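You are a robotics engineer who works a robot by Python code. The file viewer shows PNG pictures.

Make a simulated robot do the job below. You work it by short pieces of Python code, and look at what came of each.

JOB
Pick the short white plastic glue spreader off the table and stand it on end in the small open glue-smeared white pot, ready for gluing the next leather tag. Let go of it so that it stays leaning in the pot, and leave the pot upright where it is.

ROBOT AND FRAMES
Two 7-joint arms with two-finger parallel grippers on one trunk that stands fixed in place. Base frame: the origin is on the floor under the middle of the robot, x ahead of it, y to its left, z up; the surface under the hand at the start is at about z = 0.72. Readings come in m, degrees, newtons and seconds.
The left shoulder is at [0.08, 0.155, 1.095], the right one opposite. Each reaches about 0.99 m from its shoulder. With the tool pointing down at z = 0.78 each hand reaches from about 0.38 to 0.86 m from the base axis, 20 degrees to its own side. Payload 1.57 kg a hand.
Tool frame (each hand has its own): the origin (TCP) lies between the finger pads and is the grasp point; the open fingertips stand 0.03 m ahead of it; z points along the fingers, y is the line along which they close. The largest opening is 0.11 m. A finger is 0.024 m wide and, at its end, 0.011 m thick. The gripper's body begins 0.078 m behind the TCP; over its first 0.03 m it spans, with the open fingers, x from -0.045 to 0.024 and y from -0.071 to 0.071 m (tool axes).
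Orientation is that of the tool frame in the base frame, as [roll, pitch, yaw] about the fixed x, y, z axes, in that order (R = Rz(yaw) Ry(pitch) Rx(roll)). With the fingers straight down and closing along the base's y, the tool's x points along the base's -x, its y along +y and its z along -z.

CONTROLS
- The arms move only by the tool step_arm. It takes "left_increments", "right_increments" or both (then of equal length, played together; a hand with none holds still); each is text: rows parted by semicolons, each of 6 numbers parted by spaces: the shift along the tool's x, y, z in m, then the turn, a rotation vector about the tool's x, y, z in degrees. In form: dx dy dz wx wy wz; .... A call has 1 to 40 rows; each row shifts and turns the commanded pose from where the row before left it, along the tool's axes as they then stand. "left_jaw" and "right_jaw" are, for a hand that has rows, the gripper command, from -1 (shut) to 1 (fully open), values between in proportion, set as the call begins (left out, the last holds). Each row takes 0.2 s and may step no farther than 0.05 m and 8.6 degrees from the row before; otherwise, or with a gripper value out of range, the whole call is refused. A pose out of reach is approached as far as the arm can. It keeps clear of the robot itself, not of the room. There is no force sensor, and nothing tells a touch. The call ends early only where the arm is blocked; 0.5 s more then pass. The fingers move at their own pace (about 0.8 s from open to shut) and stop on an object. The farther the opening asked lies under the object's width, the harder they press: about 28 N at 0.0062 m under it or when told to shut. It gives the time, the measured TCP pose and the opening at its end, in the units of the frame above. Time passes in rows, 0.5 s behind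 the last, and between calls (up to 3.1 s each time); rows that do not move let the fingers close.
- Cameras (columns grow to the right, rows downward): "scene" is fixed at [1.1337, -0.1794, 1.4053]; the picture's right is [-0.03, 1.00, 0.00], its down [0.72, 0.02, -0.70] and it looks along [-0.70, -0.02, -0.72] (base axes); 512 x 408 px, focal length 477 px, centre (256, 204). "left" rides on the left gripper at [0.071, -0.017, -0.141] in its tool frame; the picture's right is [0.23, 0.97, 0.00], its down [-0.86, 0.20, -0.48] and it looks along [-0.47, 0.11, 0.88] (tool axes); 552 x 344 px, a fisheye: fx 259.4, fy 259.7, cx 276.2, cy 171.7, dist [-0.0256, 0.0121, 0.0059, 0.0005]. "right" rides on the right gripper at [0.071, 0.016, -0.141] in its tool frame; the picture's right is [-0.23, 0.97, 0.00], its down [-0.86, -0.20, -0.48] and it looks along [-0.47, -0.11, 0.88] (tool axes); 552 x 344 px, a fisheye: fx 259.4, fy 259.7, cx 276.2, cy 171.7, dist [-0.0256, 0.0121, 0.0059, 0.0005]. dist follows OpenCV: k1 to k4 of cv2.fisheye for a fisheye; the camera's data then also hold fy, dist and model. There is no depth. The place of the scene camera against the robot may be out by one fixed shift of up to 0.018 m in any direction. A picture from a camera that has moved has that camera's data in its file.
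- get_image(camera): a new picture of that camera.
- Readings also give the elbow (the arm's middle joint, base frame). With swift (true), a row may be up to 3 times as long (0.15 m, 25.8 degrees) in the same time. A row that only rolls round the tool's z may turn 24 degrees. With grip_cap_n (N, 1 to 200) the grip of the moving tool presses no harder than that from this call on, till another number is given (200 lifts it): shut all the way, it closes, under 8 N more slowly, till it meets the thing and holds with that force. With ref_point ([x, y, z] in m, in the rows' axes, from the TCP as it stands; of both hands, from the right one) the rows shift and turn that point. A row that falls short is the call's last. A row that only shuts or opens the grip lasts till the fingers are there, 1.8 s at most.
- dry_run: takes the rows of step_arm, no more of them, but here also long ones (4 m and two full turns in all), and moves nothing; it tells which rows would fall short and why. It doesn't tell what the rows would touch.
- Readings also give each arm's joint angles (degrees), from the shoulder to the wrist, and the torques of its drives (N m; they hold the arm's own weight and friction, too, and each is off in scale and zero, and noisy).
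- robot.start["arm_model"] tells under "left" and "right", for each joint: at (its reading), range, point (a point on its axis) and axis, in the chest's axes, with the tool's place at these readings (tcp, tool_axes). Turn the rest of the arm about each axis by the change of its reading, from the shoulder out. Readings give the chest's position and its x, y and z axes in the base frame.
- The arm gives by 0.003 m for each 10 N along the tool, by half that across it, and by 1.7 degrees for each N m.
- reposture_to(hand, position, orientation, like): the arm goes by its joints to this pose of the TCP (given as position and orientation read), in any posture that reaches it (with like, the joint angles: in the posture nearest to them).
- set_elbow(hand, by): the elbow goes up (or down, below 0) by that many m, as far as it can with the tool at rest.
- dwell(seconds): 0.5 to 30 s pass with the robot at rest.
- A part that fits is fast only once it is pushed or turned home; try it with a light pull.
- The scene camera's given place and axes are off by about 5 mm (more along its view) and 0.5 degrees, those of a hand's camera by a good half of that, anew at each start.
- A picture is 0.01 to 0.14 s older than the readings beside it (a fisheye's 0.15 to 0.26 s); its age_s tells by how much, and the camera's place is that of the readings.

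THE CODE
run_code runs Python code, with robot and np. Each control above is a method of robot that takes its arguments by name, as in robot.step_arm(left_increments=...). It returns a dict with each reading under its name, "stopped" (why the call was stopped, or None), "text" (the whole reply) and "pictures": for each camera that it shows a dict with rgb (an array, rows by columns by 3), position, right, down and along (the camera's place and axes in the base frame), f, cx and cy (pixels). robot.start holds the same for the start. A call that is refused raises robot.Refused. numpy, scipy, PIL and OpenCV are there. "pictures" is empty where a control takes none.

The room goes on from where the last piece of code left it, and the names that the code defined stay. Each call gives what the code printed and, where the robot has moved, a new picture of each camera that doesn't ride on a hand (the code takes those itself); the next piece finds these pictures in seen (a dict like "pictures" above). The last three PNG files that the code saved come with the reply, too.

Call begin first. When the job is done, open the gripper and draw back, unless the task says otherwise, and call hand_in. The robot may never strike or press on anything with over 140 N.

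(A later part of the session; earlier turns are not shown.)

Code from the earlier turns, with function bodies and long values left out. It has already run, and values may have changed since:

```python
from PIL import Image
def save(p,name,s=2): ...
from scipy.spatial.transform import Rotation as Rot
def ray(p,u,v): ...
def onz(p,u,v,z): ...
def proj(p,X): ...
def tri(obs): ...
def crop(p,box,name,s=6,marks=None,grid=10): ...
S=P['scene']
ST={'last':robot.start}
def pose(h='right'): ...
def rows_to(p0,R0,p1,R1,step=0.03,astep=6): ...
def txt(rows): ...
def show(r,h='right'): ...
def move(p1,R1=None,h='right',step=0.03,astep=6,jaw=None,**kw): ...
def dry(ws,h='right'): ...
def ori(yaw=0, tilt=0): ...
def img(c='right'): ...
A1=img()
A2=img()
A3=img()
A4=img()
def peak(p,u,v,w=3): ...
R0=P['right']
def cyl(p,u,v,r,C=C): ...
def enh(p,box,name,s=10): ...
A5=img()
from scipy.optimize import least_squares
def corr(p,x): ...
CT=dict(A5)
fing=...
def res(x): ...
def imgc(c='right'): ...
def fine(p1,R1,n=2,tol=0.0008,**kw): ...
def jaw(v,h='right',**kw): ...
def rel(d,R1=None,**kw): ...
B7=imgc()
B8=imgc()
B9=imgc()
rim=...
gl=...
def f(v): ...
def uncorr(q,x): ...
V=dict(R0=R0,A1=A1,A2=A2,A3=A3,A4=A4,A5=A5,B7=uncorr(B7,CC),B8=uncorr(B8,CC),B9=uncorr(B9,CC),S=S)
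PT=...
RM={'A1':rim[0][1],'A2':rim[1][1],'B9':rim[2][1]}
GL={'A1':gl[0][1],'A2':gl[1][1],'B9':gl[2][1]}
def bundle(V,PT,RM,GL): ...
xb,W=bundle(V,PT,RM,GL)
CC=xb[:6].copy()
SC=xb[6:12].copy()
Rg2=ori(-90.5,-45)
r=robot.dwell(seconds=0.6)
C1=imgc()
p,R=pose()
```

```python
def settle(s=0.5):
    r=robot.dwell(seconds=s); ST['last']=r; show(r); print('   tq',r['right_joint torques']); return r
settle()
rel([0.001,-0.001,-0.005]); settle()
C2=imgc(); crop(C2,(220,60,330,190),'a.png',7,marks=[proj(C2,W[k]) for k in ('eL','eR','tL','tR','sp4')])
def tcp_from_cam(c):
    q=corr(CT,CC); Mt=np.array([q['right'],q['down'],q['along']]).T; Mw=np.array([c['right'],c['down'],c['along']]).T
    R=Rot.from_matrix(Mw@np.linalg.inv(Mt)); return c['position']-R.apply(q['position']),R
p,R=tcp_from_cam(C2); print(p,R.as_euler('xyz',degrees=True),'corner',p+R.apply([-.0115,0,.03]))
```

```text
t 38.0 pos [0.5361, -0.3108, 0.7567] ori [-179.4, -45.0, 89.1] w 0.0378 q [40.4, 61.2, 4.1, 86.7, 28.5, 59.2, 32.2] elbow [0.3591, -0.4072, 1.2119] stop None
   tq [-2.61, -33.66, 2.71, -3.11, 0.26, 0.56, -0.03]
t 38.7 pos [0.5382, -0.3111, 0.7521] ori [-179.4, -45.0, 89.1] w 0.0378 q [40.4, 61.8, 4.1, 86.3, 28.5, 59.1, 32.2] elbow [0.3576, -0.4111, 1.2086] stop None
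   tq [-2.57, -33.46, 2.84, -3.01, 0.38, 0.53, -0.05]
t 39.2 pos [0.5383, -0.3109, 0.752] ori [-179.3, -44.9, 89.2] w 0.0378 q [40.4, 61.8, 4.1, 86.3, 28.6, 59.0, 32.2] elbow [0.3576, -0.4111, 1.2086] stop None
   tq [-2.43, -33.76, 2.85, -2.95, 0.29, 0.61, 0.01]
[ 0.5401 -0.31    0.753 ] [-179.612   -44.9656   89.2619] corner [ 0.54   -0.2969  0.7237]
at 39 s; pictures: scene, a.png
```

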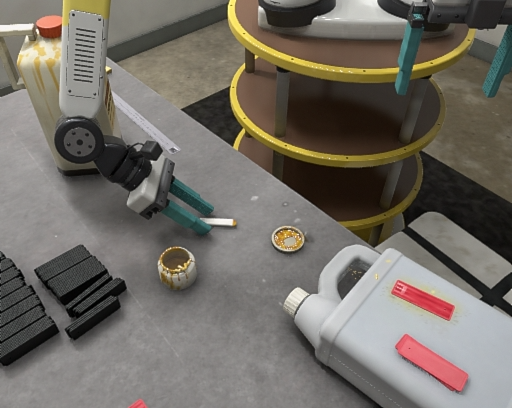

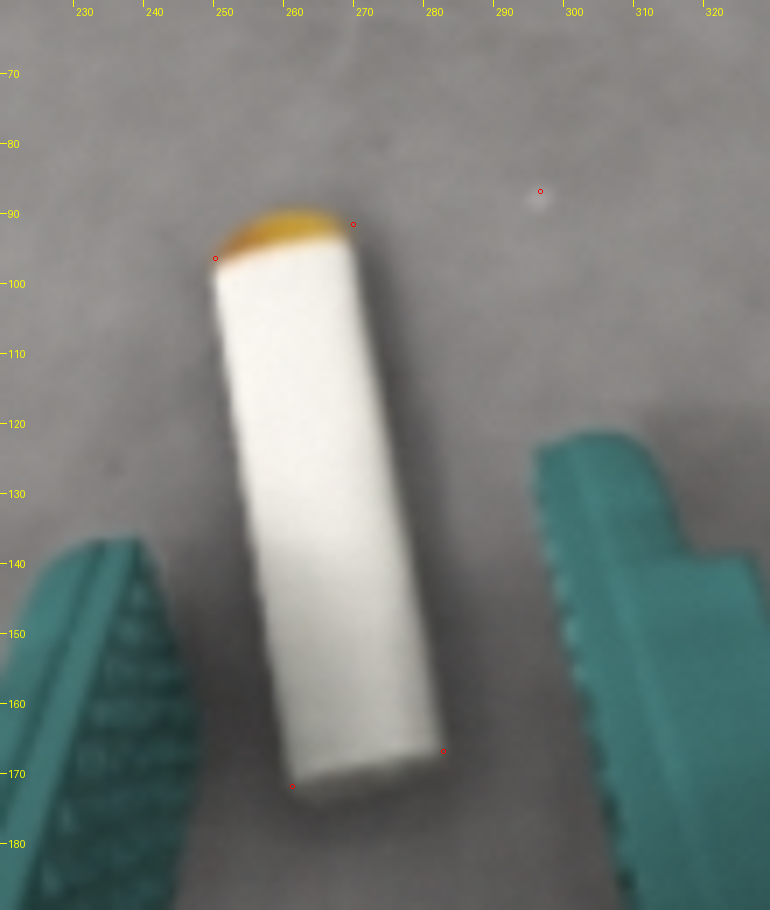

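```python
rel([-0.0012,0,-0.0016]); settle()
jaw(-1,grip_cap_n=20); settle()
C3=imgc(); crop(C3,(220,60,330,190),'a.png',7,marks=[proj(C3,W[k]) for k in ('eL','eR','tL','tR','sp4')])
p,R=tcp_from_cam(C3); print(p,R.as_euler('xyz',degrees=True),'corner',p+R.apply([-.0115,0,.03])); TG=(p,R); TGr=pose()
```

```text
t 39.5 pos [0.5372, -0.3109, 0.7512] ori [-179.5, -45.1, 89.2] w 0.0378 q [40.4, 61.9, 4.1, 86.3, 28.5, 58.9, 32.0] elbow [0.3576, -0.4111, 1.2086] stop None
   tq [-2.18, -33.27, 2.41, -3.11, 0.33, 0.56, -0.01]
t 40.0 pos [0.5372, -0.311, 0.7511] ori [-179.4, -45.0, 89.1] w 0.0378 q [40.4, 61.9, 4.1, 86.3, 28.5, 58.9, 32.0] elbow [0.3576, -0.4111, 1.2086] stop None
   tq [-2.68, -33.57, 2.57, -3.23, 0.24, 0.63, 0.02]
t 41.7 pos [0.5371, -0.311, 0.7509] ori [-179.8, -45.3, 89.4] w 0.0152 q [40.7, 62.0, 4.2, 86.3, 28.6, 59.0, 31.7] elbow [0.3616, -0.4118, 1.2058] stop None
t 42.2 pos [0.5371, -0.3111, 0.7509] ori [-179.8, -45.3, 89.5] w 0.0152 q [40.7, 62.0, 4.2, 86.3, 28.6, 59.0, 31.7] elbow [0.3616, -0.4118, 1.2058] stop None
   tq [-2.45, -33.71, 2.63, -3.29, 0.26, 0.52, 0.0]
[ 0.5402 -0.3113  0.7518] [179.8977 -45.13    89.573 ] corner [ 0.5403 -0.2981  0.7224]
at 42 s; pictures: scene, a.png
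```

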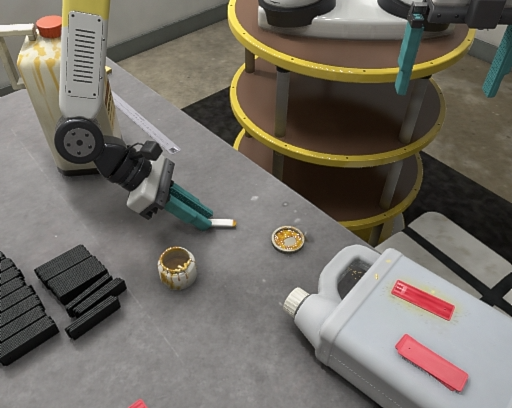

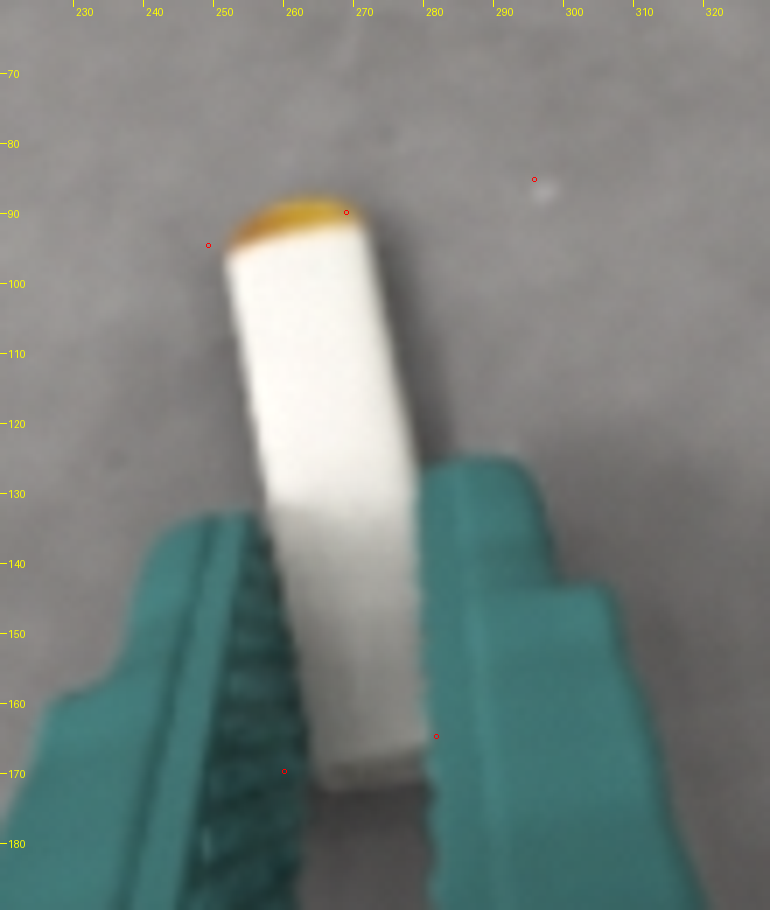

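```python
rel([0,0,0.015],step=0.004)
rel([0,0,0.06],step=0.015); settle()
C4=imgc(); crop(C4,(220,60,330,190),'a.png',7)
S4=imgc('scene'); crop(S4,(130,130,260,230),'b.png',7)
```

```text
t 43.5 pos [0.5378, -0.3112, 0.7636] ori [-180.0, -45.1, 89.6] w 0.0157 q [40.6, 60.2, 4.2, 87.4, 28.6, 59.4, 32.0] elbow [0.3533, -0.4085, 1.2141] stop None
   tq [-2.14, -32.8, 2.8, -3.56, 0.31, 0.61, -0.01]
t 44.9 pos [0.5376, -0.311, 0.8251] ori [-179.7, -45.3, 89.6] w 0.0 q [39.7, 53.2, 4.0, 90.3, 28.5, 63.1, 34.7] elbow [0.3394, -0.3967, 1.2624] stop None
   tq [-2.32, -32.2, 2.67, -3.9, 0.36, 0.62, -0.03]
t 45.4 pos [0.5376, -0.311, 0.8249] ori [-179.7, -45.3, 89.6] w 0.0 q [39.7, 53.2, 4.0, 90.2, 28.5, 63.1, 34.7] elbow [0.3394, -0.3967, 1.2624] stop None
   tq [-2.32, -32.4, 2.66, -3.6, 0.33, 0.56, -0.02]
at 45 s; pictures: scene, a.png, b.png
```

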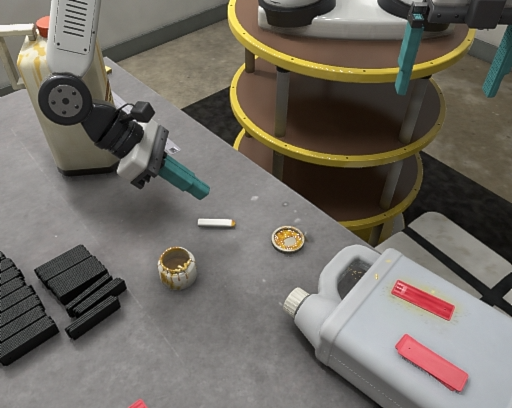

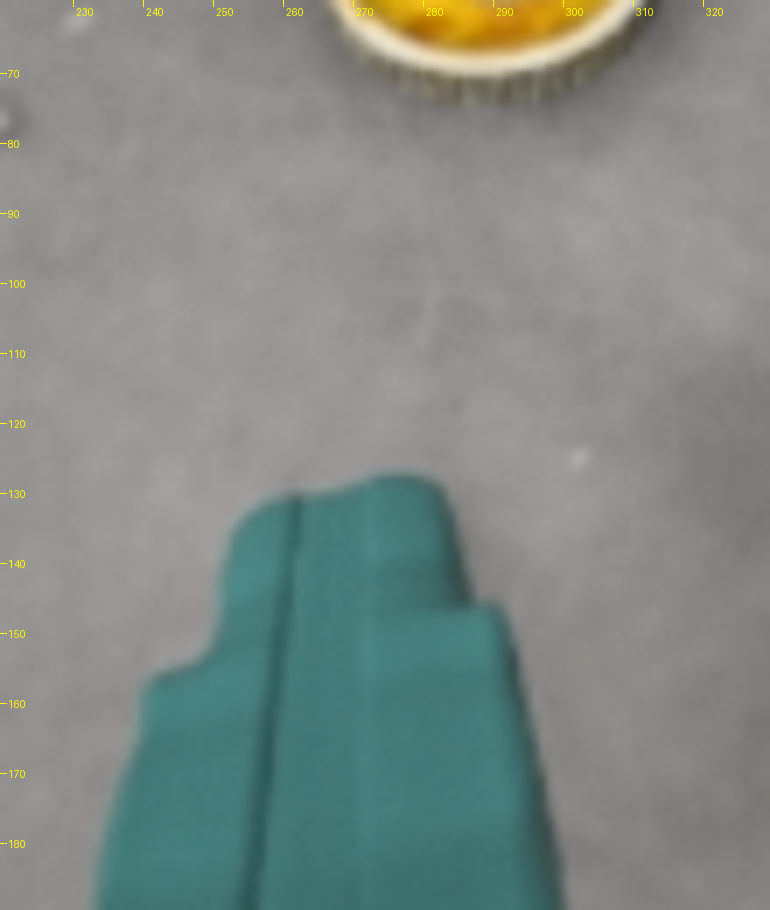

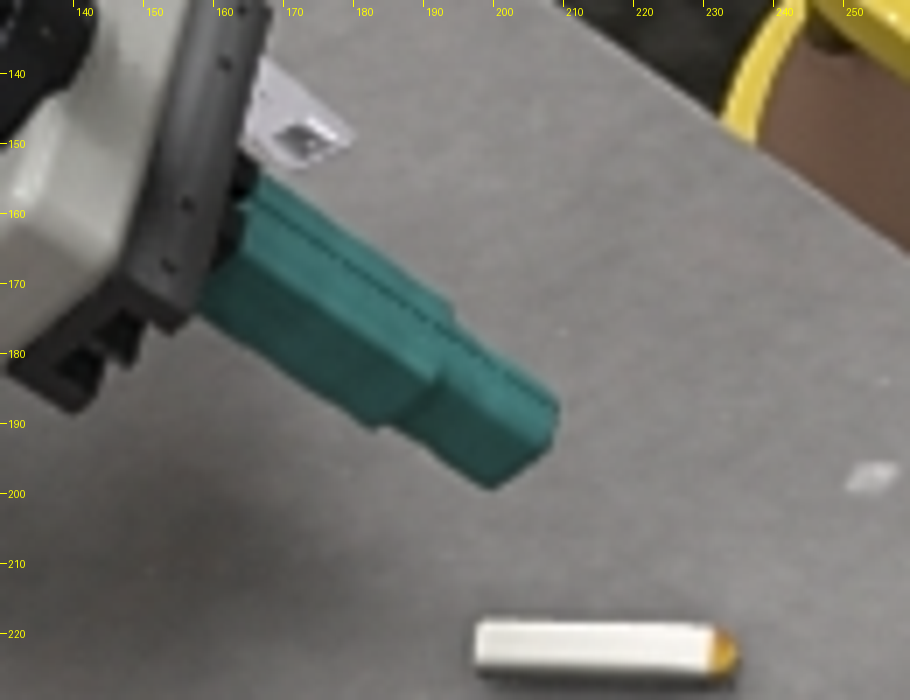

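```python
jaw(-0.3)
move([0.538,-0.29,0.80],ori(-90,-4),step=0.02,astep=5); settle()
D1=imgc()
move([0.538,-0.292,0.768],ori(-90,-4),step=0.012,astep=5); settle()
D2=imgc()
crop(D1,(225,40,325,160),'a.png',8,marks=[proj(D1,W[k]) for k in ('eL','eR','tL','tR','sp4')])
crop(D2,(225,50,325,170),'b.png',8,marks=[proj(D2,W[k]) for k in ('eL','eR','tL','tR','sp4')])
for yw in (-25,-45,-60):
    print(yw); dry([([0.54,-0.29,0.87],ori(-90,-4)),([0.62,-0.30,0.87],ori(yw,64)),([0.64,-0.315,0.785],ori(yw,64))])
```

```text
t 46.2 pos [0.5379, -0.3105, 0.8246] ori [-179.8, -45.3, 89.7] w 0.0382 q [39.6, 53.1, 4.1, 90.4, 28.6, 62.9, 34.7] elbow [0.3394, -0.3967, 1.2624] stop None
t 48.6 pos [0.5376, -0.2901, 0.7998] ori [-179.8, -3.9, 89.9] w 0.0382 q [7.2, 44.5, -16.3, 109.8, 15.1, 26.3, 57.9] elbow [0.3795, -0.2409, 1.3397] stop None
t 49.1 pos [0.5377, -0.2899, 0.7997] ori [-179.7, -3.9, 89.9] w 0.0382 q [7.2, 44.5, -16.3, 109.8, 15.1, 26.3, 57.9] elbow [0.3756, -0.2409, 1.339] stop None
   tq [-2.48, -28.35, 0.22, -3.5, -0.22, 0.06, 0.02]
t 50.2 pos [0.539, -0.295, 0.7682] ori [179.7, -4.0, 89.9] w 0.0382 q [9.5, 48.1, -14.4, 109.0, 16.0, 22.7, 56.3] elbow [0.3924, -0.2555, 1.3171] stop None
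t 50.7 pos [0.539, -0.295, 0.7683] ori [179.6, -4.0, 89.8] w 0.0382 q [9.5, 48.1, -14.4, 109.0, 16.0, 22.7, 56.2] elbow [0.3904, -0.2544, 1.3135] stop None
   tq [-2.67, -29.98, 0.54, -2.98, -0.23, 0.06, 0.01]
-25
every row is in reach
-45
every row is in reach
-60
every row is in reach
at 51 s; pictures: scene, a.png, b.png
```

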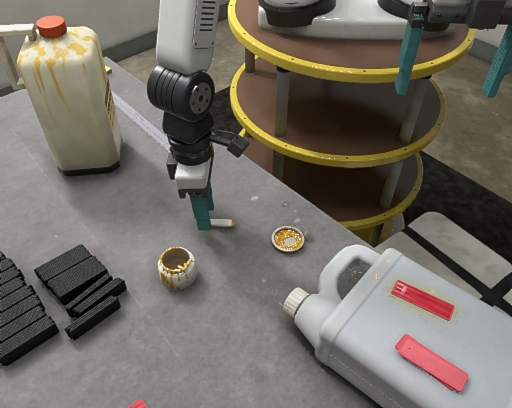

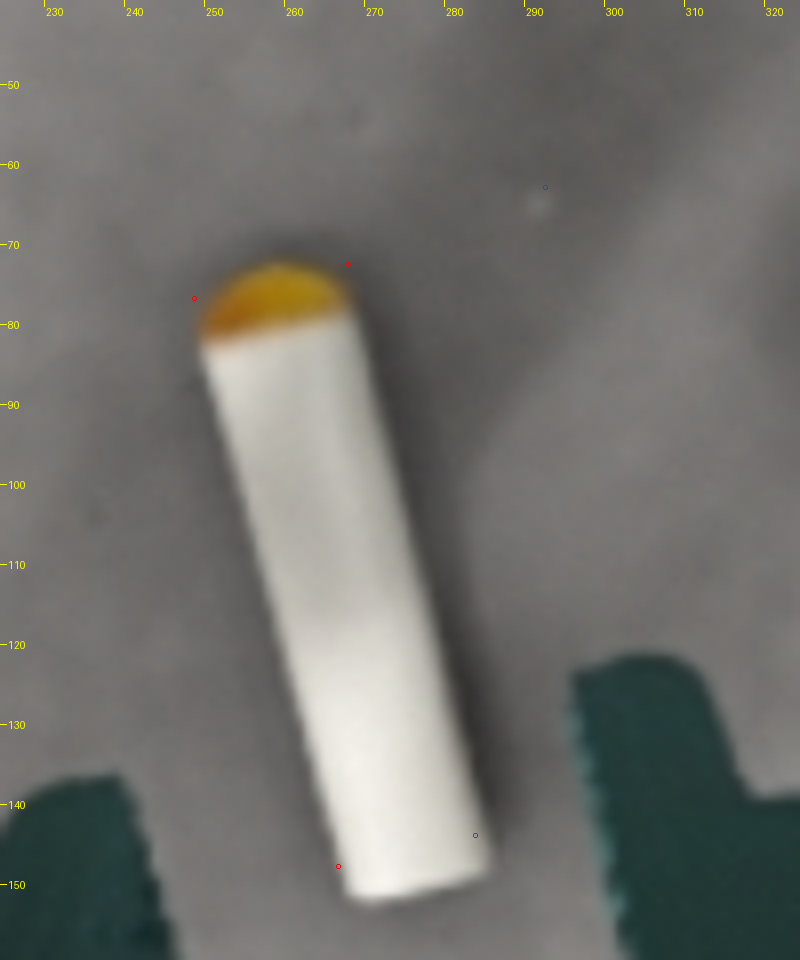

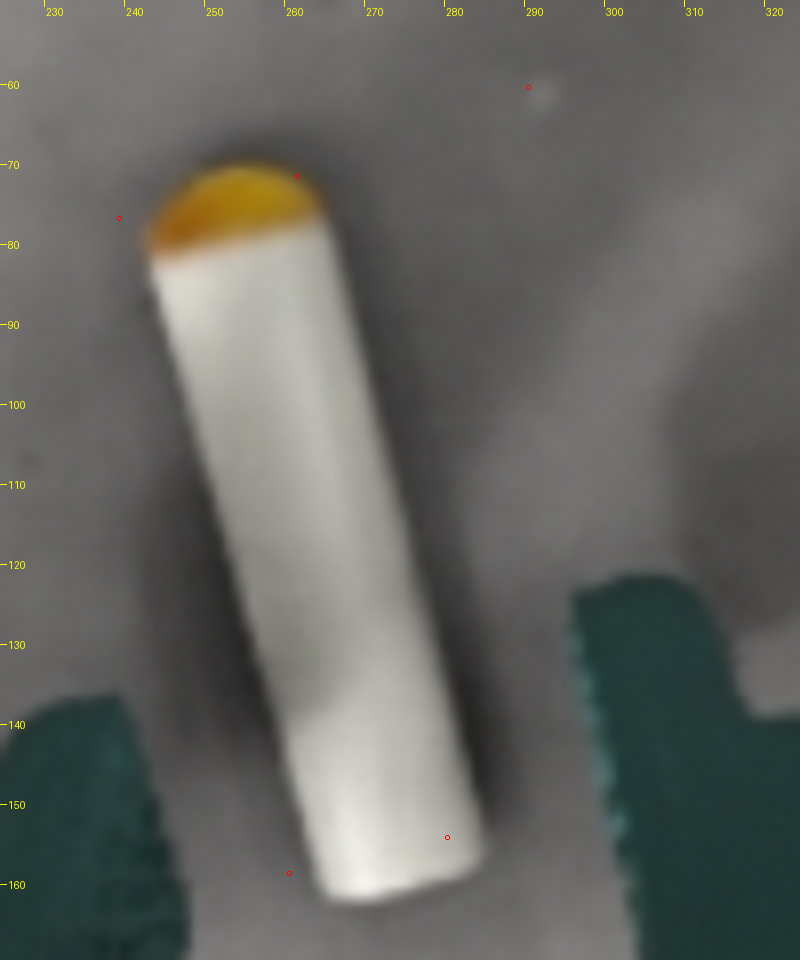

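```python
pc,Rc=tcp_from_cam(D2); print(pc)
e=(onz(D2,264.8,161,0.727)+onz(D2,285,157,0.727))/2; t=(onz(D2,243,80.5,0.727)+onz(D2,265,76,0.727))/2
print(e,t)
ax=(t-e)/np.linalg.norm(t-e); g=e+0.0135*ax
tipnow=pc+Rc.apply([0,0,.03]); d=g-tipnow; print(d)
rel([d[0],d[1],-0.010],step=0.005); settle()
p,_=pose(); rel([0,0,0.7528-p[2]]); settle()
D3=imgc()
jaw(-1,grip_cap_n=15); settle()
D4=imgc(); TG=tcp_from_cam(D4); TGr=pose(); print(TG[0])
rel([0,0,0.007],step=0.003); settle(1.0)
D5=imgc()
def multi(ps,box,name,s=5):
    ims=[Image.fromarray(p['rgb']).crop(box) for p in ps]; w,h=ims[0].size
    o=Image.new('RGB',(w*s*len(ps),h*s))
    for i,im in enumerate(ims): o.paste(im.resize((w*s,h*s),Image.BICUBIC),(i*w*s,0))
    o.save(name)
multi([D3,D4,D5],(225,60,315,190),'a.png')
```

```text
[ 0.5409 -0.2953  0.7699]
[ 0.5399 -0.3096  0.727 ] [ 0.5395 -0.2467  0.727 ]
[-0.0014 -0.0028 -0.0129]
t 51.7 pos [0.5348, -0.2963, 0.7585] ori [179.6, -4.0, 89.8] w 0.0382 q [10.5, 49.2, -13.9, 108.9, 16.2, 21.5, 55.6] elbow [0.393, -0.2565, 1.3096] stop None
   tq [-2.33, -29.05, 0.4, -3.19, -0.24, 0.1, 0.03]
t 52.2 pos [0.5351, -0.2966, 0.7584] ori [179.6, -4.0, 89.8] w 0.0382 q [10.5, 49.3, -13.9, 108.9, 16.2, 21.5, 55.6] elbow [0.393, -0.2565, 1.3096] stop None
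   tq [-2.55, -29.62, 0.38, -3.09, -0.22, 0.04, -0.01]
t 52.8 pos [0.5367, -0.2966, 0.7511] ori [179.7, -4.1, 89.9] w 0.0382 q [10.7, 50.1, -13.6, 108.5, 16.4, 21.1, 55.5] elbow [0.3965, -0.2569, 1.3013] stop None
   tq [-2.74, -29.34, 0.6, -3.15, -0.13, 0.02, 0.07]
t 53.3 pos [0.5368, -0.2965, 0.7512] ori [179.6, -4.0, 89.9] w 0.0382 q [10.7, 50.1, -13.6, 108.5, 16.4, 21.1, 55.5] elbow [0.3965, -0.2569, 1.3013] stop None
   tq [-2.58, -30.21, 0.47, -2.85, -0.22, 0.01, 0.02]
t 55.0 pos [0.5369, -0.2967, 0.7508] ori [179.7, -3.9, 89.9] w 0.0149 q [10.7, 50.1, -13.7, 108.5, 16.4, 21.1, 55.5] elbow [0.3983, -0.2618, 1.3008] stop None
t 55.5 pos [0.5368, -0.2969, 0.7508] ori [179.7, -3.9, 89.9] w 0.0149 q [10.7, 50.1, -13.7, 108.5, 16.4, 21.1, 55.5] elbow [0.3983, -0.2618, 1.3008] stop None
   tq [-2.81, -29.73, 0.44, -2.99, -0.2, 0.05, 0.02]
[ 0.5381 -0.2969  0.7519]
t 56.4 pos [0.5368, -0.2958, 0.7586] ori [179.7, -3.9, 89.9] w 0.0149 q [10.2, 49.3, -14.0, 108.6, 16.3, 21.8, 55.8] elbow [0.3947, -0.2564, 1.3073] stop None
   tq [-2.89, -29.33, 0.29, -3.03, -0.28, 0.11, 0.05]
t 57.4 pos [0.5368, -0.2959, 0.7584] ori [179.7, -3.9, 89.9] w 0.0149 q [10.2, 49.4, -14.0, 108.6, 16.3, 21.8, 55.8] elbow [0.3947, -0.2564, 1.3073] stop None
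   tq [-2.72, -29.52, 0.46, -3.15, -0.18, 0.07, 0.0]
at 57 s; pictures: scene, a.png
```

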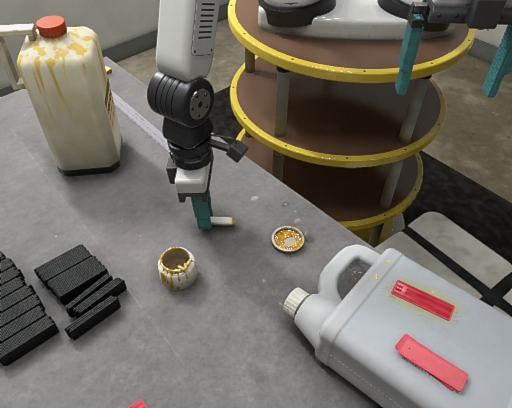

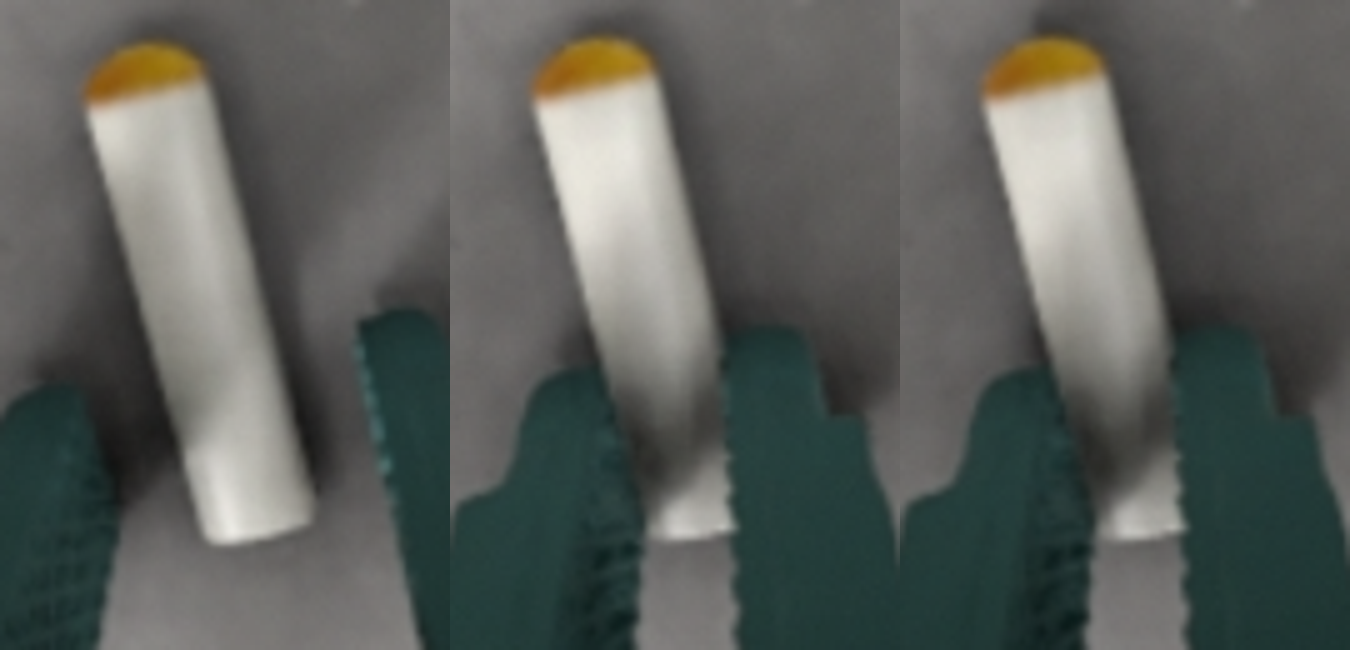

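```python
settle(2.0); D6=imgc()
rel([0,0,0.02],step=0.005); settle(); D7=imgc()
multi([D4,D6,D7],(225,60,315,190),'a.png')
# the spreader in the tool frame
pg_,Rg_=TG
zc=0.7245
tw=(onz(D4,242,79.5,zc)+onz(D4,266.5,74,zc))/2; ew=onz(D4,274.5,166.5,zc+0.003)
print(tw,ew)
TIP=Rg_.inv().apply(tw-pg_); END=Rg_.inv().apply(np.r_[ew[:2],zc]-pg_); print(TIP,END,np.linalg.norm(TIP-END))
```

```text
t 59.4 pos [0.5368, -0.2959, 0.7584] ori [179.7, -3.9, 89.9] w 0.0149 q [10.2, 49.4, -14.0, 108.6, 16.3, 21.8, 55.8] elbow [0.3947, -0.2564, 1.3073] stop None
   tq [-2.78, -29.39, 0.59, -2.95, -0.23, 0.04, 0.02]
t 60.9 pos [0.5365, -0.2972, 0.7792] ori [179.7, -3.9, 89.9] w 0.0149 q [9.1, 46.7, -15.2, 109.5, 15.9, 23.7, 56.2] elbow [0.3836, -0.2524, 1.3238] stop None
   tq [-2.59, -29.26, 0.31, -3.36, -0.28, 0.12, -0.03]
t 61.4 pos [0.5365, -0.2972, 0.7792] ori [179.7, -3.9, 89.9] w 0.0149 q [9.1, 46.7, -15.1, 109.5, 15.9, 23.7, 56.2] elbow [0.3836, -0.2524, 1.3238] stop None
   tq [-2.52, -28.76, 0.35, -3.28, -0.21, 0.05, -0.01]
[ 0.5387 -0.2466  0.7245] [ 0.5374 -0.3095  0.7275]
[0.0483 0.0004 0.0307] [-0.0144 -0.0009  0.0265] 0.06289046824909579
at 61 s; pictures: scene, a.png
```

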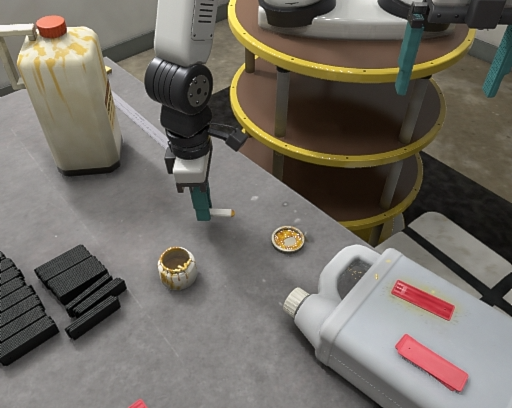

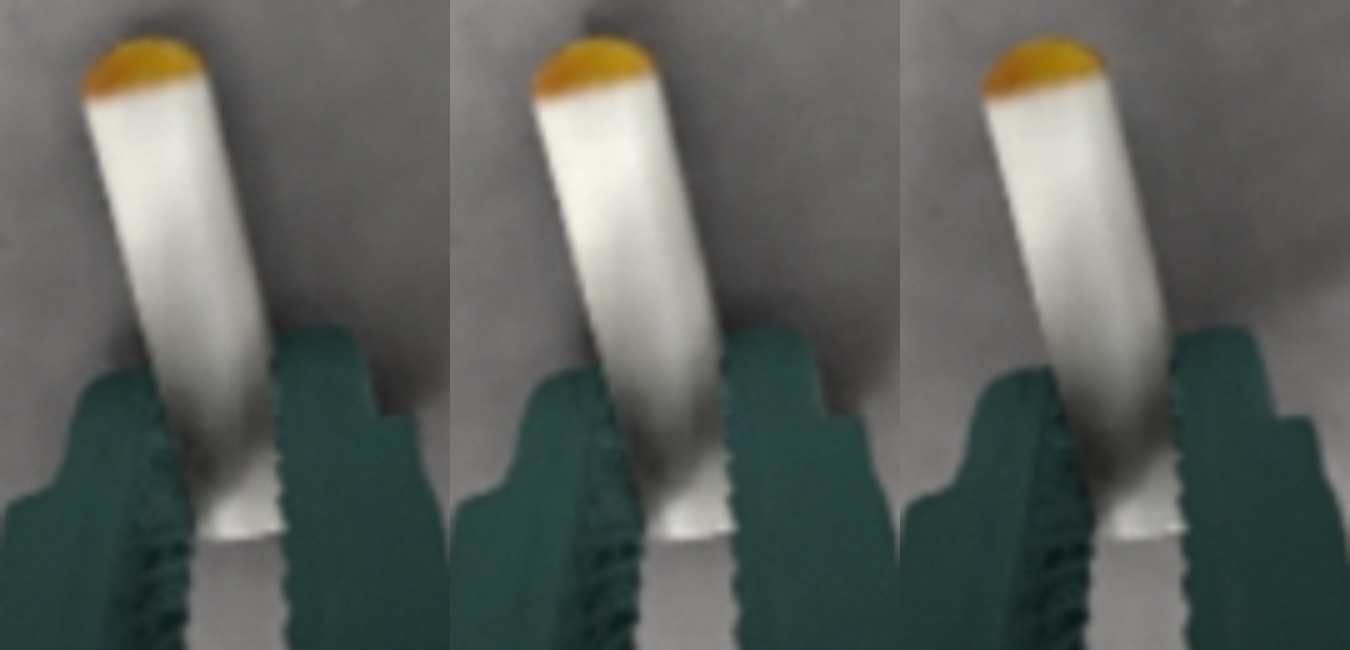

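```python
TIP=np.array([0.050,0,0.031])
def tip_to(tw,R1,n=1,**kw):
    p,R=pose(); t0=p+R.apply(TIP); dR=(R.inv()*R1).as_rotvec(); rows=[]; pp,RR=p,R
    for i in range(1,n+1):
        Ri=R*Rot.from_rotvec(dR*i/n); ti=t0+(np.array(tw)-t0)*i/n; pi=ti-Ri.apply(TIP)
        rows+=rows_to(pp,RR,pi,Ri,kw.get('step',0.03),kw.get('astep',6)); pp,RR=pi,Ri
    print(robot.dry_run(right_increments=txt(rows))['text']) if n>1 else None
    r=robot.step_arm(right_increments=txt(rows)); ST['last']=r; show(r); p,R=pose(); print('   tip',p+R.apply(TIP),'tq',r['right_joint torques'])
tip_to([0.58,-0.27,0.79],ori(-40,0),n=10)
tip_to([0.60,-0.28,0.795],ori(-25,30),n=8)
settle()
E1=imgc(); save(E1,'a.png',2)
```

```text
every row is in reach
t 63.8 pos [0.6203, -0.3012, 0.8212] ori [179.9, -0.1, 140.3] w 0.0149 q [9.7, 48.0, -9.1, 93.9, -3.2, 36.3, 26.6] elbow [0.3925, -0.2483, 1.3177] stop None
   tip [ 0.5818 -0.2692  0.7903] tq [-2.96, -32.1, 0.88, -4.38, -0.19, -0.01, 0.06]
every row is in reach
t 65.9 pos [0.6235, -0.2933, 0.8461] ori [-179.8, 29.9, 154.8] w 0.0149 q [-10.8, 43.3, -28.8, 118.3, -12.1, -8.5, 29.8] elbow [0.3715, -0.1601, 1.3606] stop None
   tip [ 0.5982 -0.2815  0.7943] tq [-2.86, -25.84, -0.84, -3.9, -0.1, -0.3, 0.01]
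t 66.4 pos [0.6237, -0.2931, 0.8461] ori [-179.8, 29.9, 154.8] w 0.0149 q [-10.8, 43.3, -28.8, 118.3, -12.1, -8.4, 29.8] elbow [0.3715, -0.1601, 1.3606] stop None
   tq [-2.54, -26.89, -0.75, -3.82, -0.23, -0.31, 0.01]
at 66 s; pictures: scene, a.png
```

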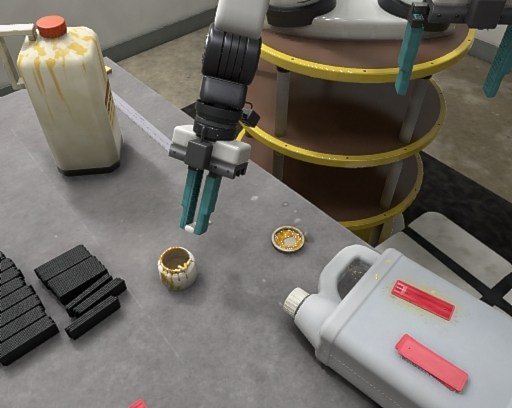

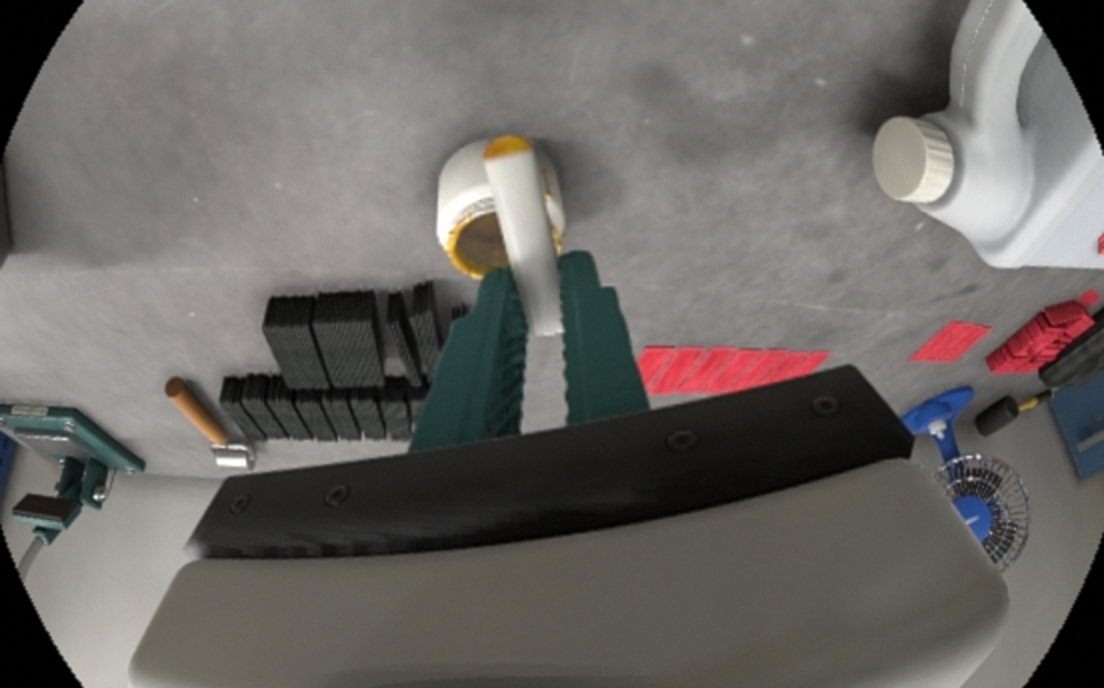

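```python
YW=-28; Rf=ori(YW,66); U=np.array([np.cos(np.radians(YW)),np.sin(np.radians(YW)),0])
PC=np.array([0.656,-0.328,0])
tip_to([0.61,-0.295,0.805],Rf,n=8)
tip_to(PC+[0,0,0.795],Rf,n=4)
settle()
E2=imgc(); save(E2,'a.png',2)
S2=imgc('scene'); pc,Rc=tcp_from_cam(E2); print(pc+Rc.apply(TIP))
circ=[[0.6561+0.0236*np.cos(a),-0.3282+0.0236*np.sin(a),0.7689] for a in np.arange(0,6.28,0.4)]
crop(S2,(130,190,230,300),'b.png',8,marks=[proj(S2,pc+Rc.apply(TIP)),proj(S2,pc+Rc.apply(END))]+[proj(S2,c) for c in circ])
crop(E2,(200,0,320,150),'c.png',6,marks=[proj(E2,pc+Rc.apply(TIP))]+[proj(E2,c) for c in circ])
```

```text
every row is in reach
t 68.6 pos [0.6023, -0.2896, 0.8651] ori [-179.8, 66.4, 152.1] w 0.0149 q [-29.5, 64.1, -42.4, 135.1, 17.6, -62.8, 33.2] elbow [0.4131, -0.0223, 1.265] stop None
   tip [ 0.6097 -0.2936  0.8069] tq [-2.08, -24.92, -2.98, -0.77, 0.41, -0.65, 0.0]
every row is in reach
t 69.7 pos [0.65, -0.3252, 0.8509] ori [179.7, 65.7, 151.8] w 0.0149 q [-23.5, 65.4, -43.0, 125.3, 13.3, -57.2, 32.5] elbow [0.4254, -0.0566, 1.2501] stop None
   tip [ 0.6568 -0.3287  0.7926] tq [-2.86, -27.01, -3.43, -1.09, 0.39, -0.64, 0.0]
t 70.2 pos [0.6498, -0.3247, 0.851] ori [179.7, 65.7, 151.8] w 0.0149 q [-23.6, 65.4, -43.0, 125.4, 13.3, -57.2, 32.5] elbow [0.4293, -0.0526, 1.2532] stop None
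   tq [-2.53, -27.24, -3.7, -1.1, 0.44, -0.76, 0.02]
[ 0.6568 -0.325   0.7935]
at 70 s; pictures: scene, a.png, b.png, c.png
```

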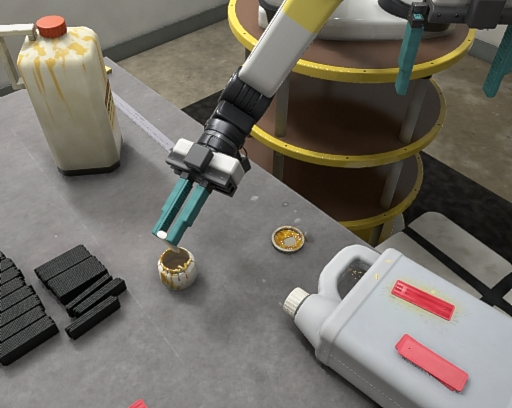

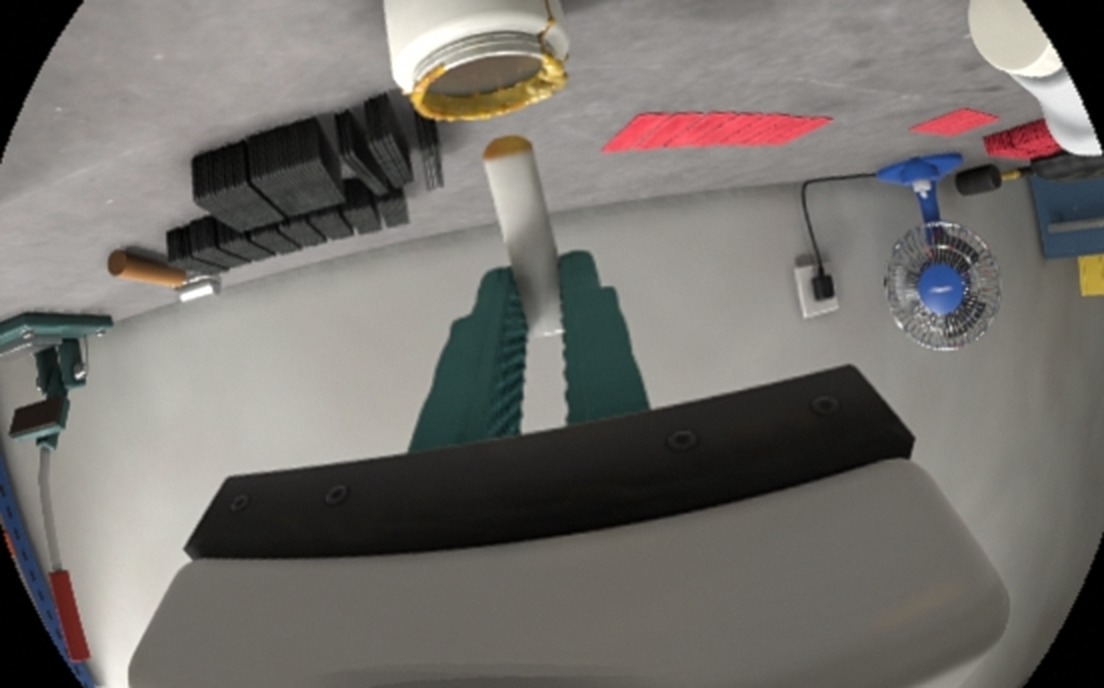

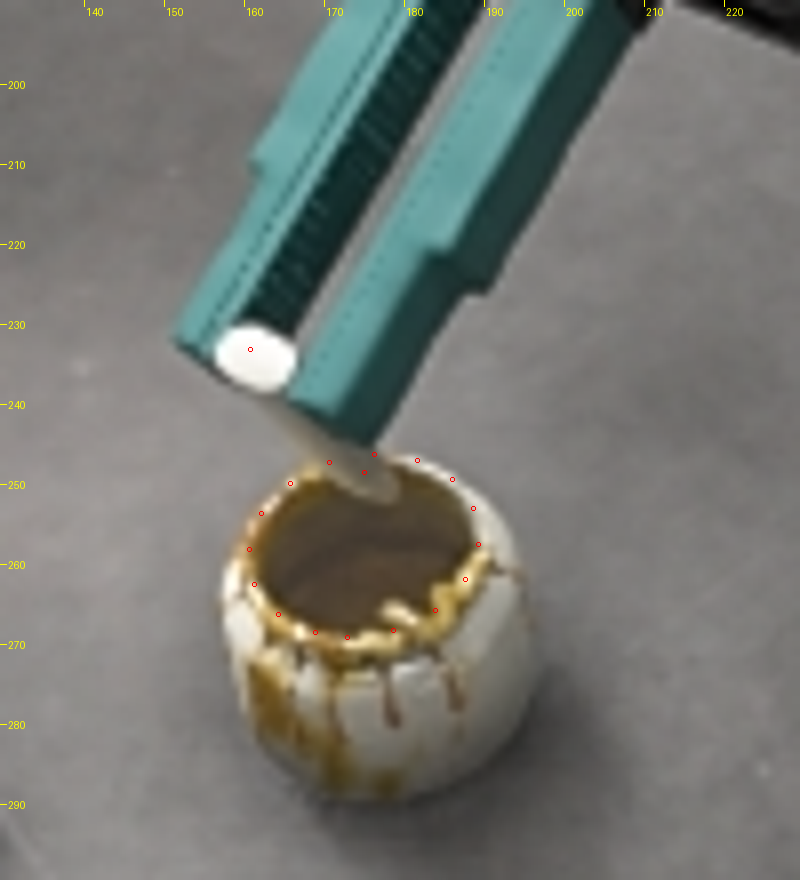

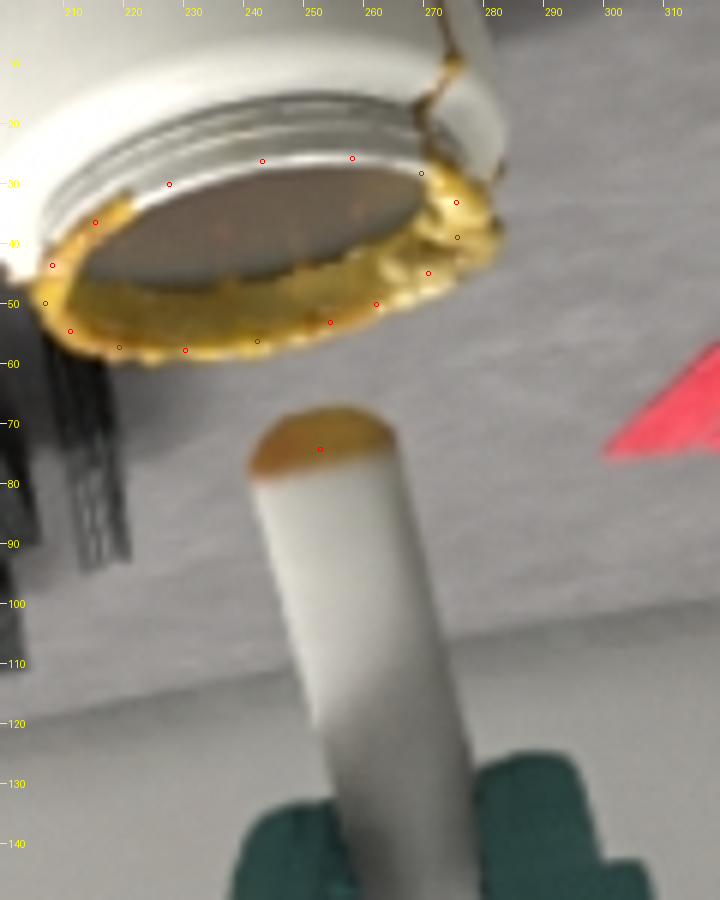

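```python
pl,Rl=pose('left'); move(pl+[0,0.13,0.02],Rl,h='left',step=0.03)
def look(name='a.png'):
    E=imgc(); Sx=imgc('scene'); pc,Rc=tcp_from_cam(E); tw=pc+Rc.apply(TIP)
    Vv=np.array([-U[1],U[0],0]); d=tw-PC
    print('   cam tip',tw,'radial %.4f lateral %.4f'%(d@U,d@Vv),'axis',Rc.apply(TIP-END)/np.linalg.norm(TIP-END))
    crop(E,(195,20,325,180),'a.png',6,marks=[proj(E,tw)]+[proj(E,c) for c in circ])
    crop(Sx,(140,215,220,300),'b.png',9,marks=[proj(Sx,c) for c in circ[::2]])
    return E,Sx,tw
E,Sx,tw=look()
goal=PC+0.001*U+[0,0,0.778]
rel(goal-tw,step=0.006); settle(); E,Sx,tw=look()
goal=PC+0.001*U+[0,0,0.758]
rel(goal-tw,step=0.005); settle(); E,Sx,tw=look()
```

```text
t 72.1 pos [0.5498, 0.1897, 1.0792] ori [-179.9, 0.0, -180.0] w 0.11 q [-5.4, 16.9, -5.6, 102.9, -8.9, 60.6, 4.4] elbow [0.2305, 0.2048, 1.4539] stop None
   cam tip [ 0.6569 -0.3249  0.7934] radial -0.0007 lateral 0.0032 axis [-0.2985  0.1725 -0.9387]
t 73.1 pos [0.6491, -0.3278, 0.8366] ori [179.7, 65.8, 151.8] w 0.0149 q [-22.6, 67.9, -42.6, 124.2, 13.6, -58.3, 33.5] elbow [0.4321, -0.0568, 1.236] stop None
   tq [-2.55, -27.85, -3.41, -0.99, 0.38, -0.7, 0.03]
t 73.6 pos [0.6489, -0.3278, 0.8367] ori [179.7, 65.7, 151.8] w 0.0149 q [-22.6, 67.8, -42.6, 124.2, 13.6, -58.3, 33.5] elbow [0.4321, -0.0568, 1.236] stop None
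   tq [-2.81, -27.8, -3.73, -1.0, 0.47, -0.71, 0.0]
   cam tip [ 0.6569 -0.3306  0.7783] radial 0.0020 lateral -0.0019 axis [-0.2957  0.1745 -0.9392]
t 74.9 pos [0.6493, -0.3266, 0.8145] ori [179.6, 65.8, 151.7] w 0.0149 q [-21.7, 70.7, -41.2, 122.7, 15.3, -59.5, 33.7] elbow [0.444, -0.0575, 1.2153] stop None
   tq [-2.92, -28.65, -3.31, -0.57, 0.41, -0.65, 0.02]
t 75.4 pos [0.6492, -0.3264, 0.8145] ori [179.6, 65.7, 151.8] w 0.0149 q [-21.7, 70.7, -41.2, 122.7, 15.2, -59.4, 33.7] elbow [0.444, -0.0575, 1.2153] stop None
   tq [-2.61, -28.16, -3.5, -0.73, 0.5, -0.68, 0.03]
   cam tip [ 0.6586 -0.3273  0.7569] radial 0.0020 lateral 0.0018 axis [-0.2984  0.1736 -0.9385]
at 75 s; pictures: scene, a.png, b.png
```

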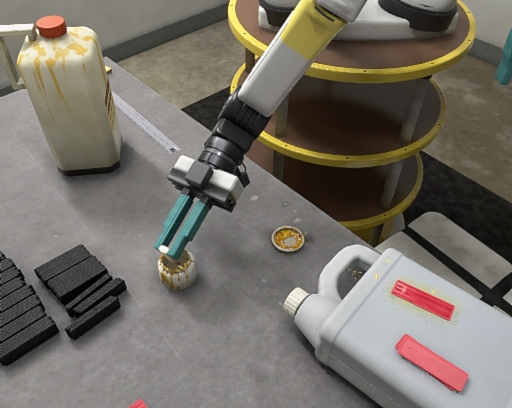

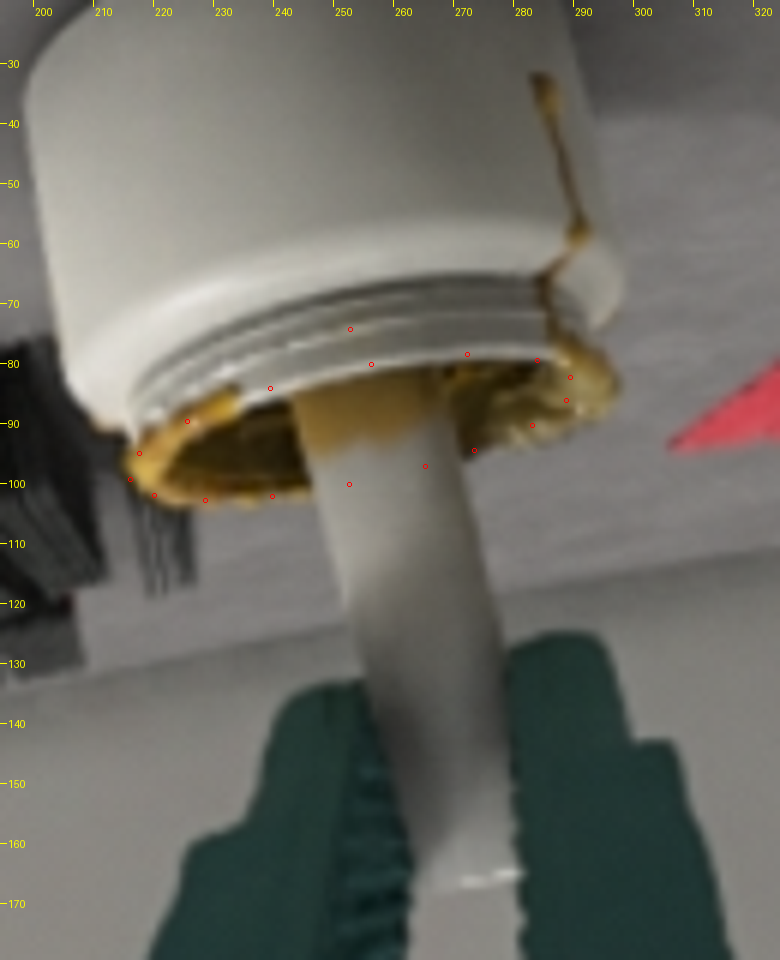

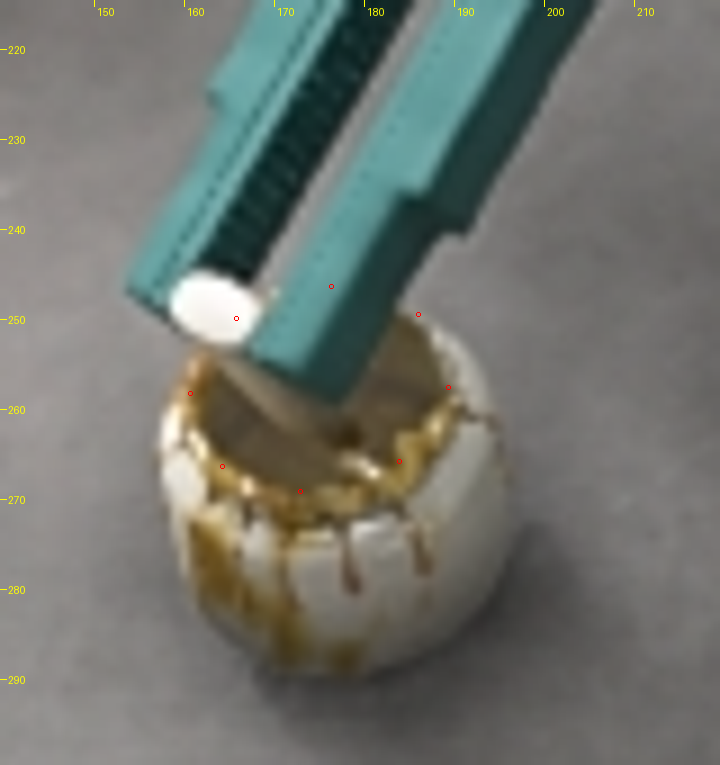

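```python
def probe(n,dz=0.003):
    for i in range(n):
        p,R=pose(); r=robot.step_arm(right_increments=txt([list(R.inv().apply([0,0,-dz]))+[0,0,0]]))
        r=robot.dwell(seconds=0.5); ST['last']=r; p,R=pose(); tq=r['right_joint torques']
        print('tip',p+R.apply(TIP),'w',r['right_width'],'tq',tq)
        if abs(tq[5]+0.68)>0.17: print('contact?'); break
probe(5)
E,Sx,tw=look()
```

```text
tip [ 0.6561 -0.3284  0.7539] w 0.0149 tq [-2.51, -28.56, -3.49, -0.89, 0.43, -0.64, -0.02]
tip [ 0.6564 -0.3273  0.7519] w 0.0149 tq [-2.58, -28.21, -3.67, -0.78, 0.52, -0.67, 0.01]
tip [ 0.6568 -0.3284  0.7479] w 0.0149 tq [-2.74, -28.56, -3.68, -0.55, 0.49, -0.7, 0.04]
tip [ 0.6561 -0.3296  0.7461] w 0.0149 tq [-2.82, -27.99, -3.65, -0.58, 0.46, -0.71, 0.01]
tip [ 0.6563 -0.3292  0.7429] w 0.0149 tq [-2.69, -28.04, -3.81, -0.42, 0.47, -0.67, 0.03]
   cam tip [ 0.6577 -0.3285  0.7438] radial 0.0017 lateral 0.0004 axis [-0.2976  0.1742 -0.9387]
at 81 s; pictures: scene, a.png, b.png
```

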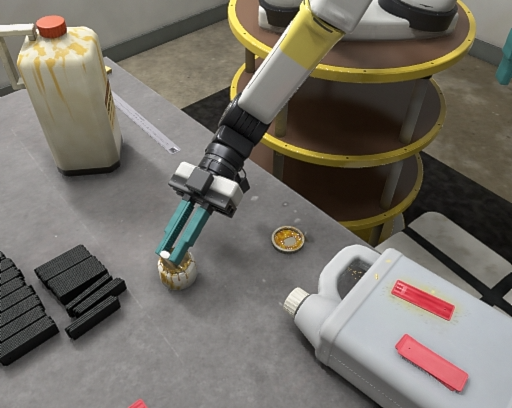

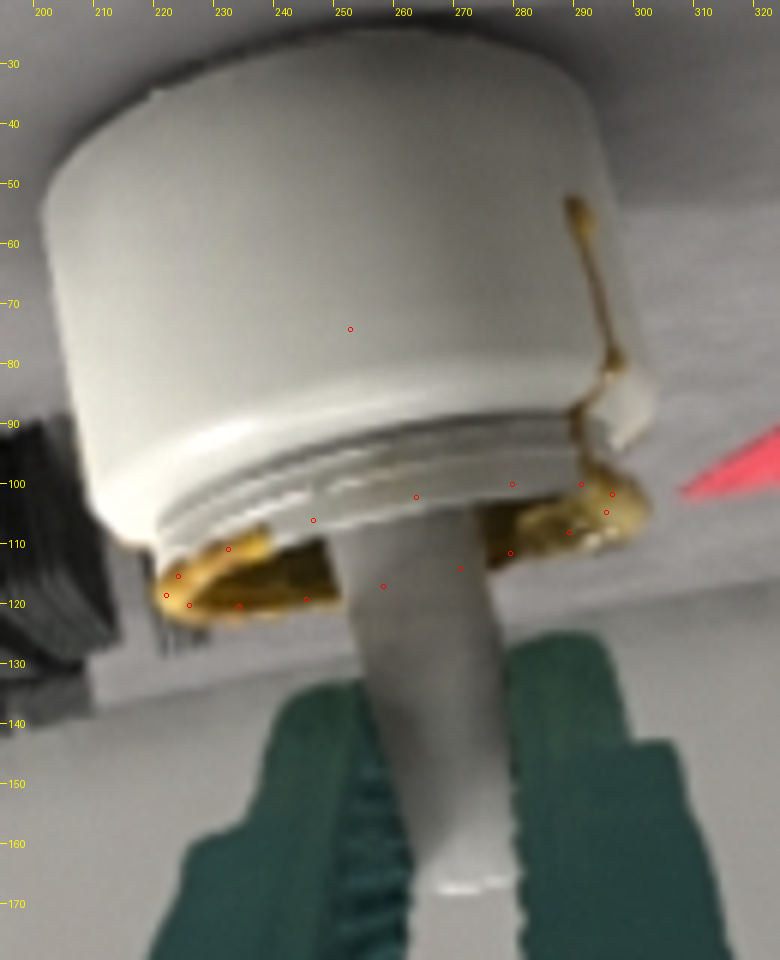

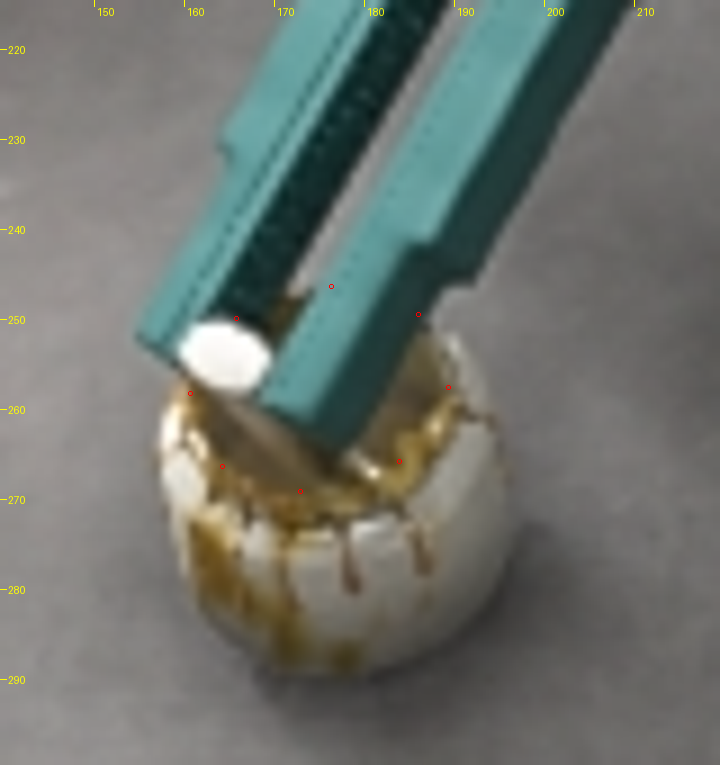

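```python
def probe2(n,ds=0.0025):
    a=(TIP-END)/np.linalg.norm(TIP-END)
    for i in range(n):
        r=robot.step_arm(right_increments=txt([list(a*ds)+[0,0,0]]))
        r=robot.dwell(seconds=0.5); ST['last']=r; p,R=pose(); tq=r['right_joint torques']
        print('tip',p+R.apply(TIP),'w',r['right_width'],'tq',tq)
        if abs(tq[5]+0.68)>0.15: print('contact?'); break
probe2(2)
E,Sx,tw=look()
```

```text
tip [ 0.6544 -0.3278  0.7414] w 0.0149 tq [-2.57, -28.57, -3.63, -0.74, 0.49, -0.74, 0.01]
tip [ 0.6535 -0.3269  0.7383] w 0.0149 tq [-2.77, -28.5, -3.75, -0.55, 0.5, -0.7, 0.03]
   cam tip [ 0.6555 -0.3267  0.7386] radial -0.0010 lateral 0.0010 axis [-0.2986  0.173  -0.9386]
at 83 s; pictures: scene, a.png, b.png
```

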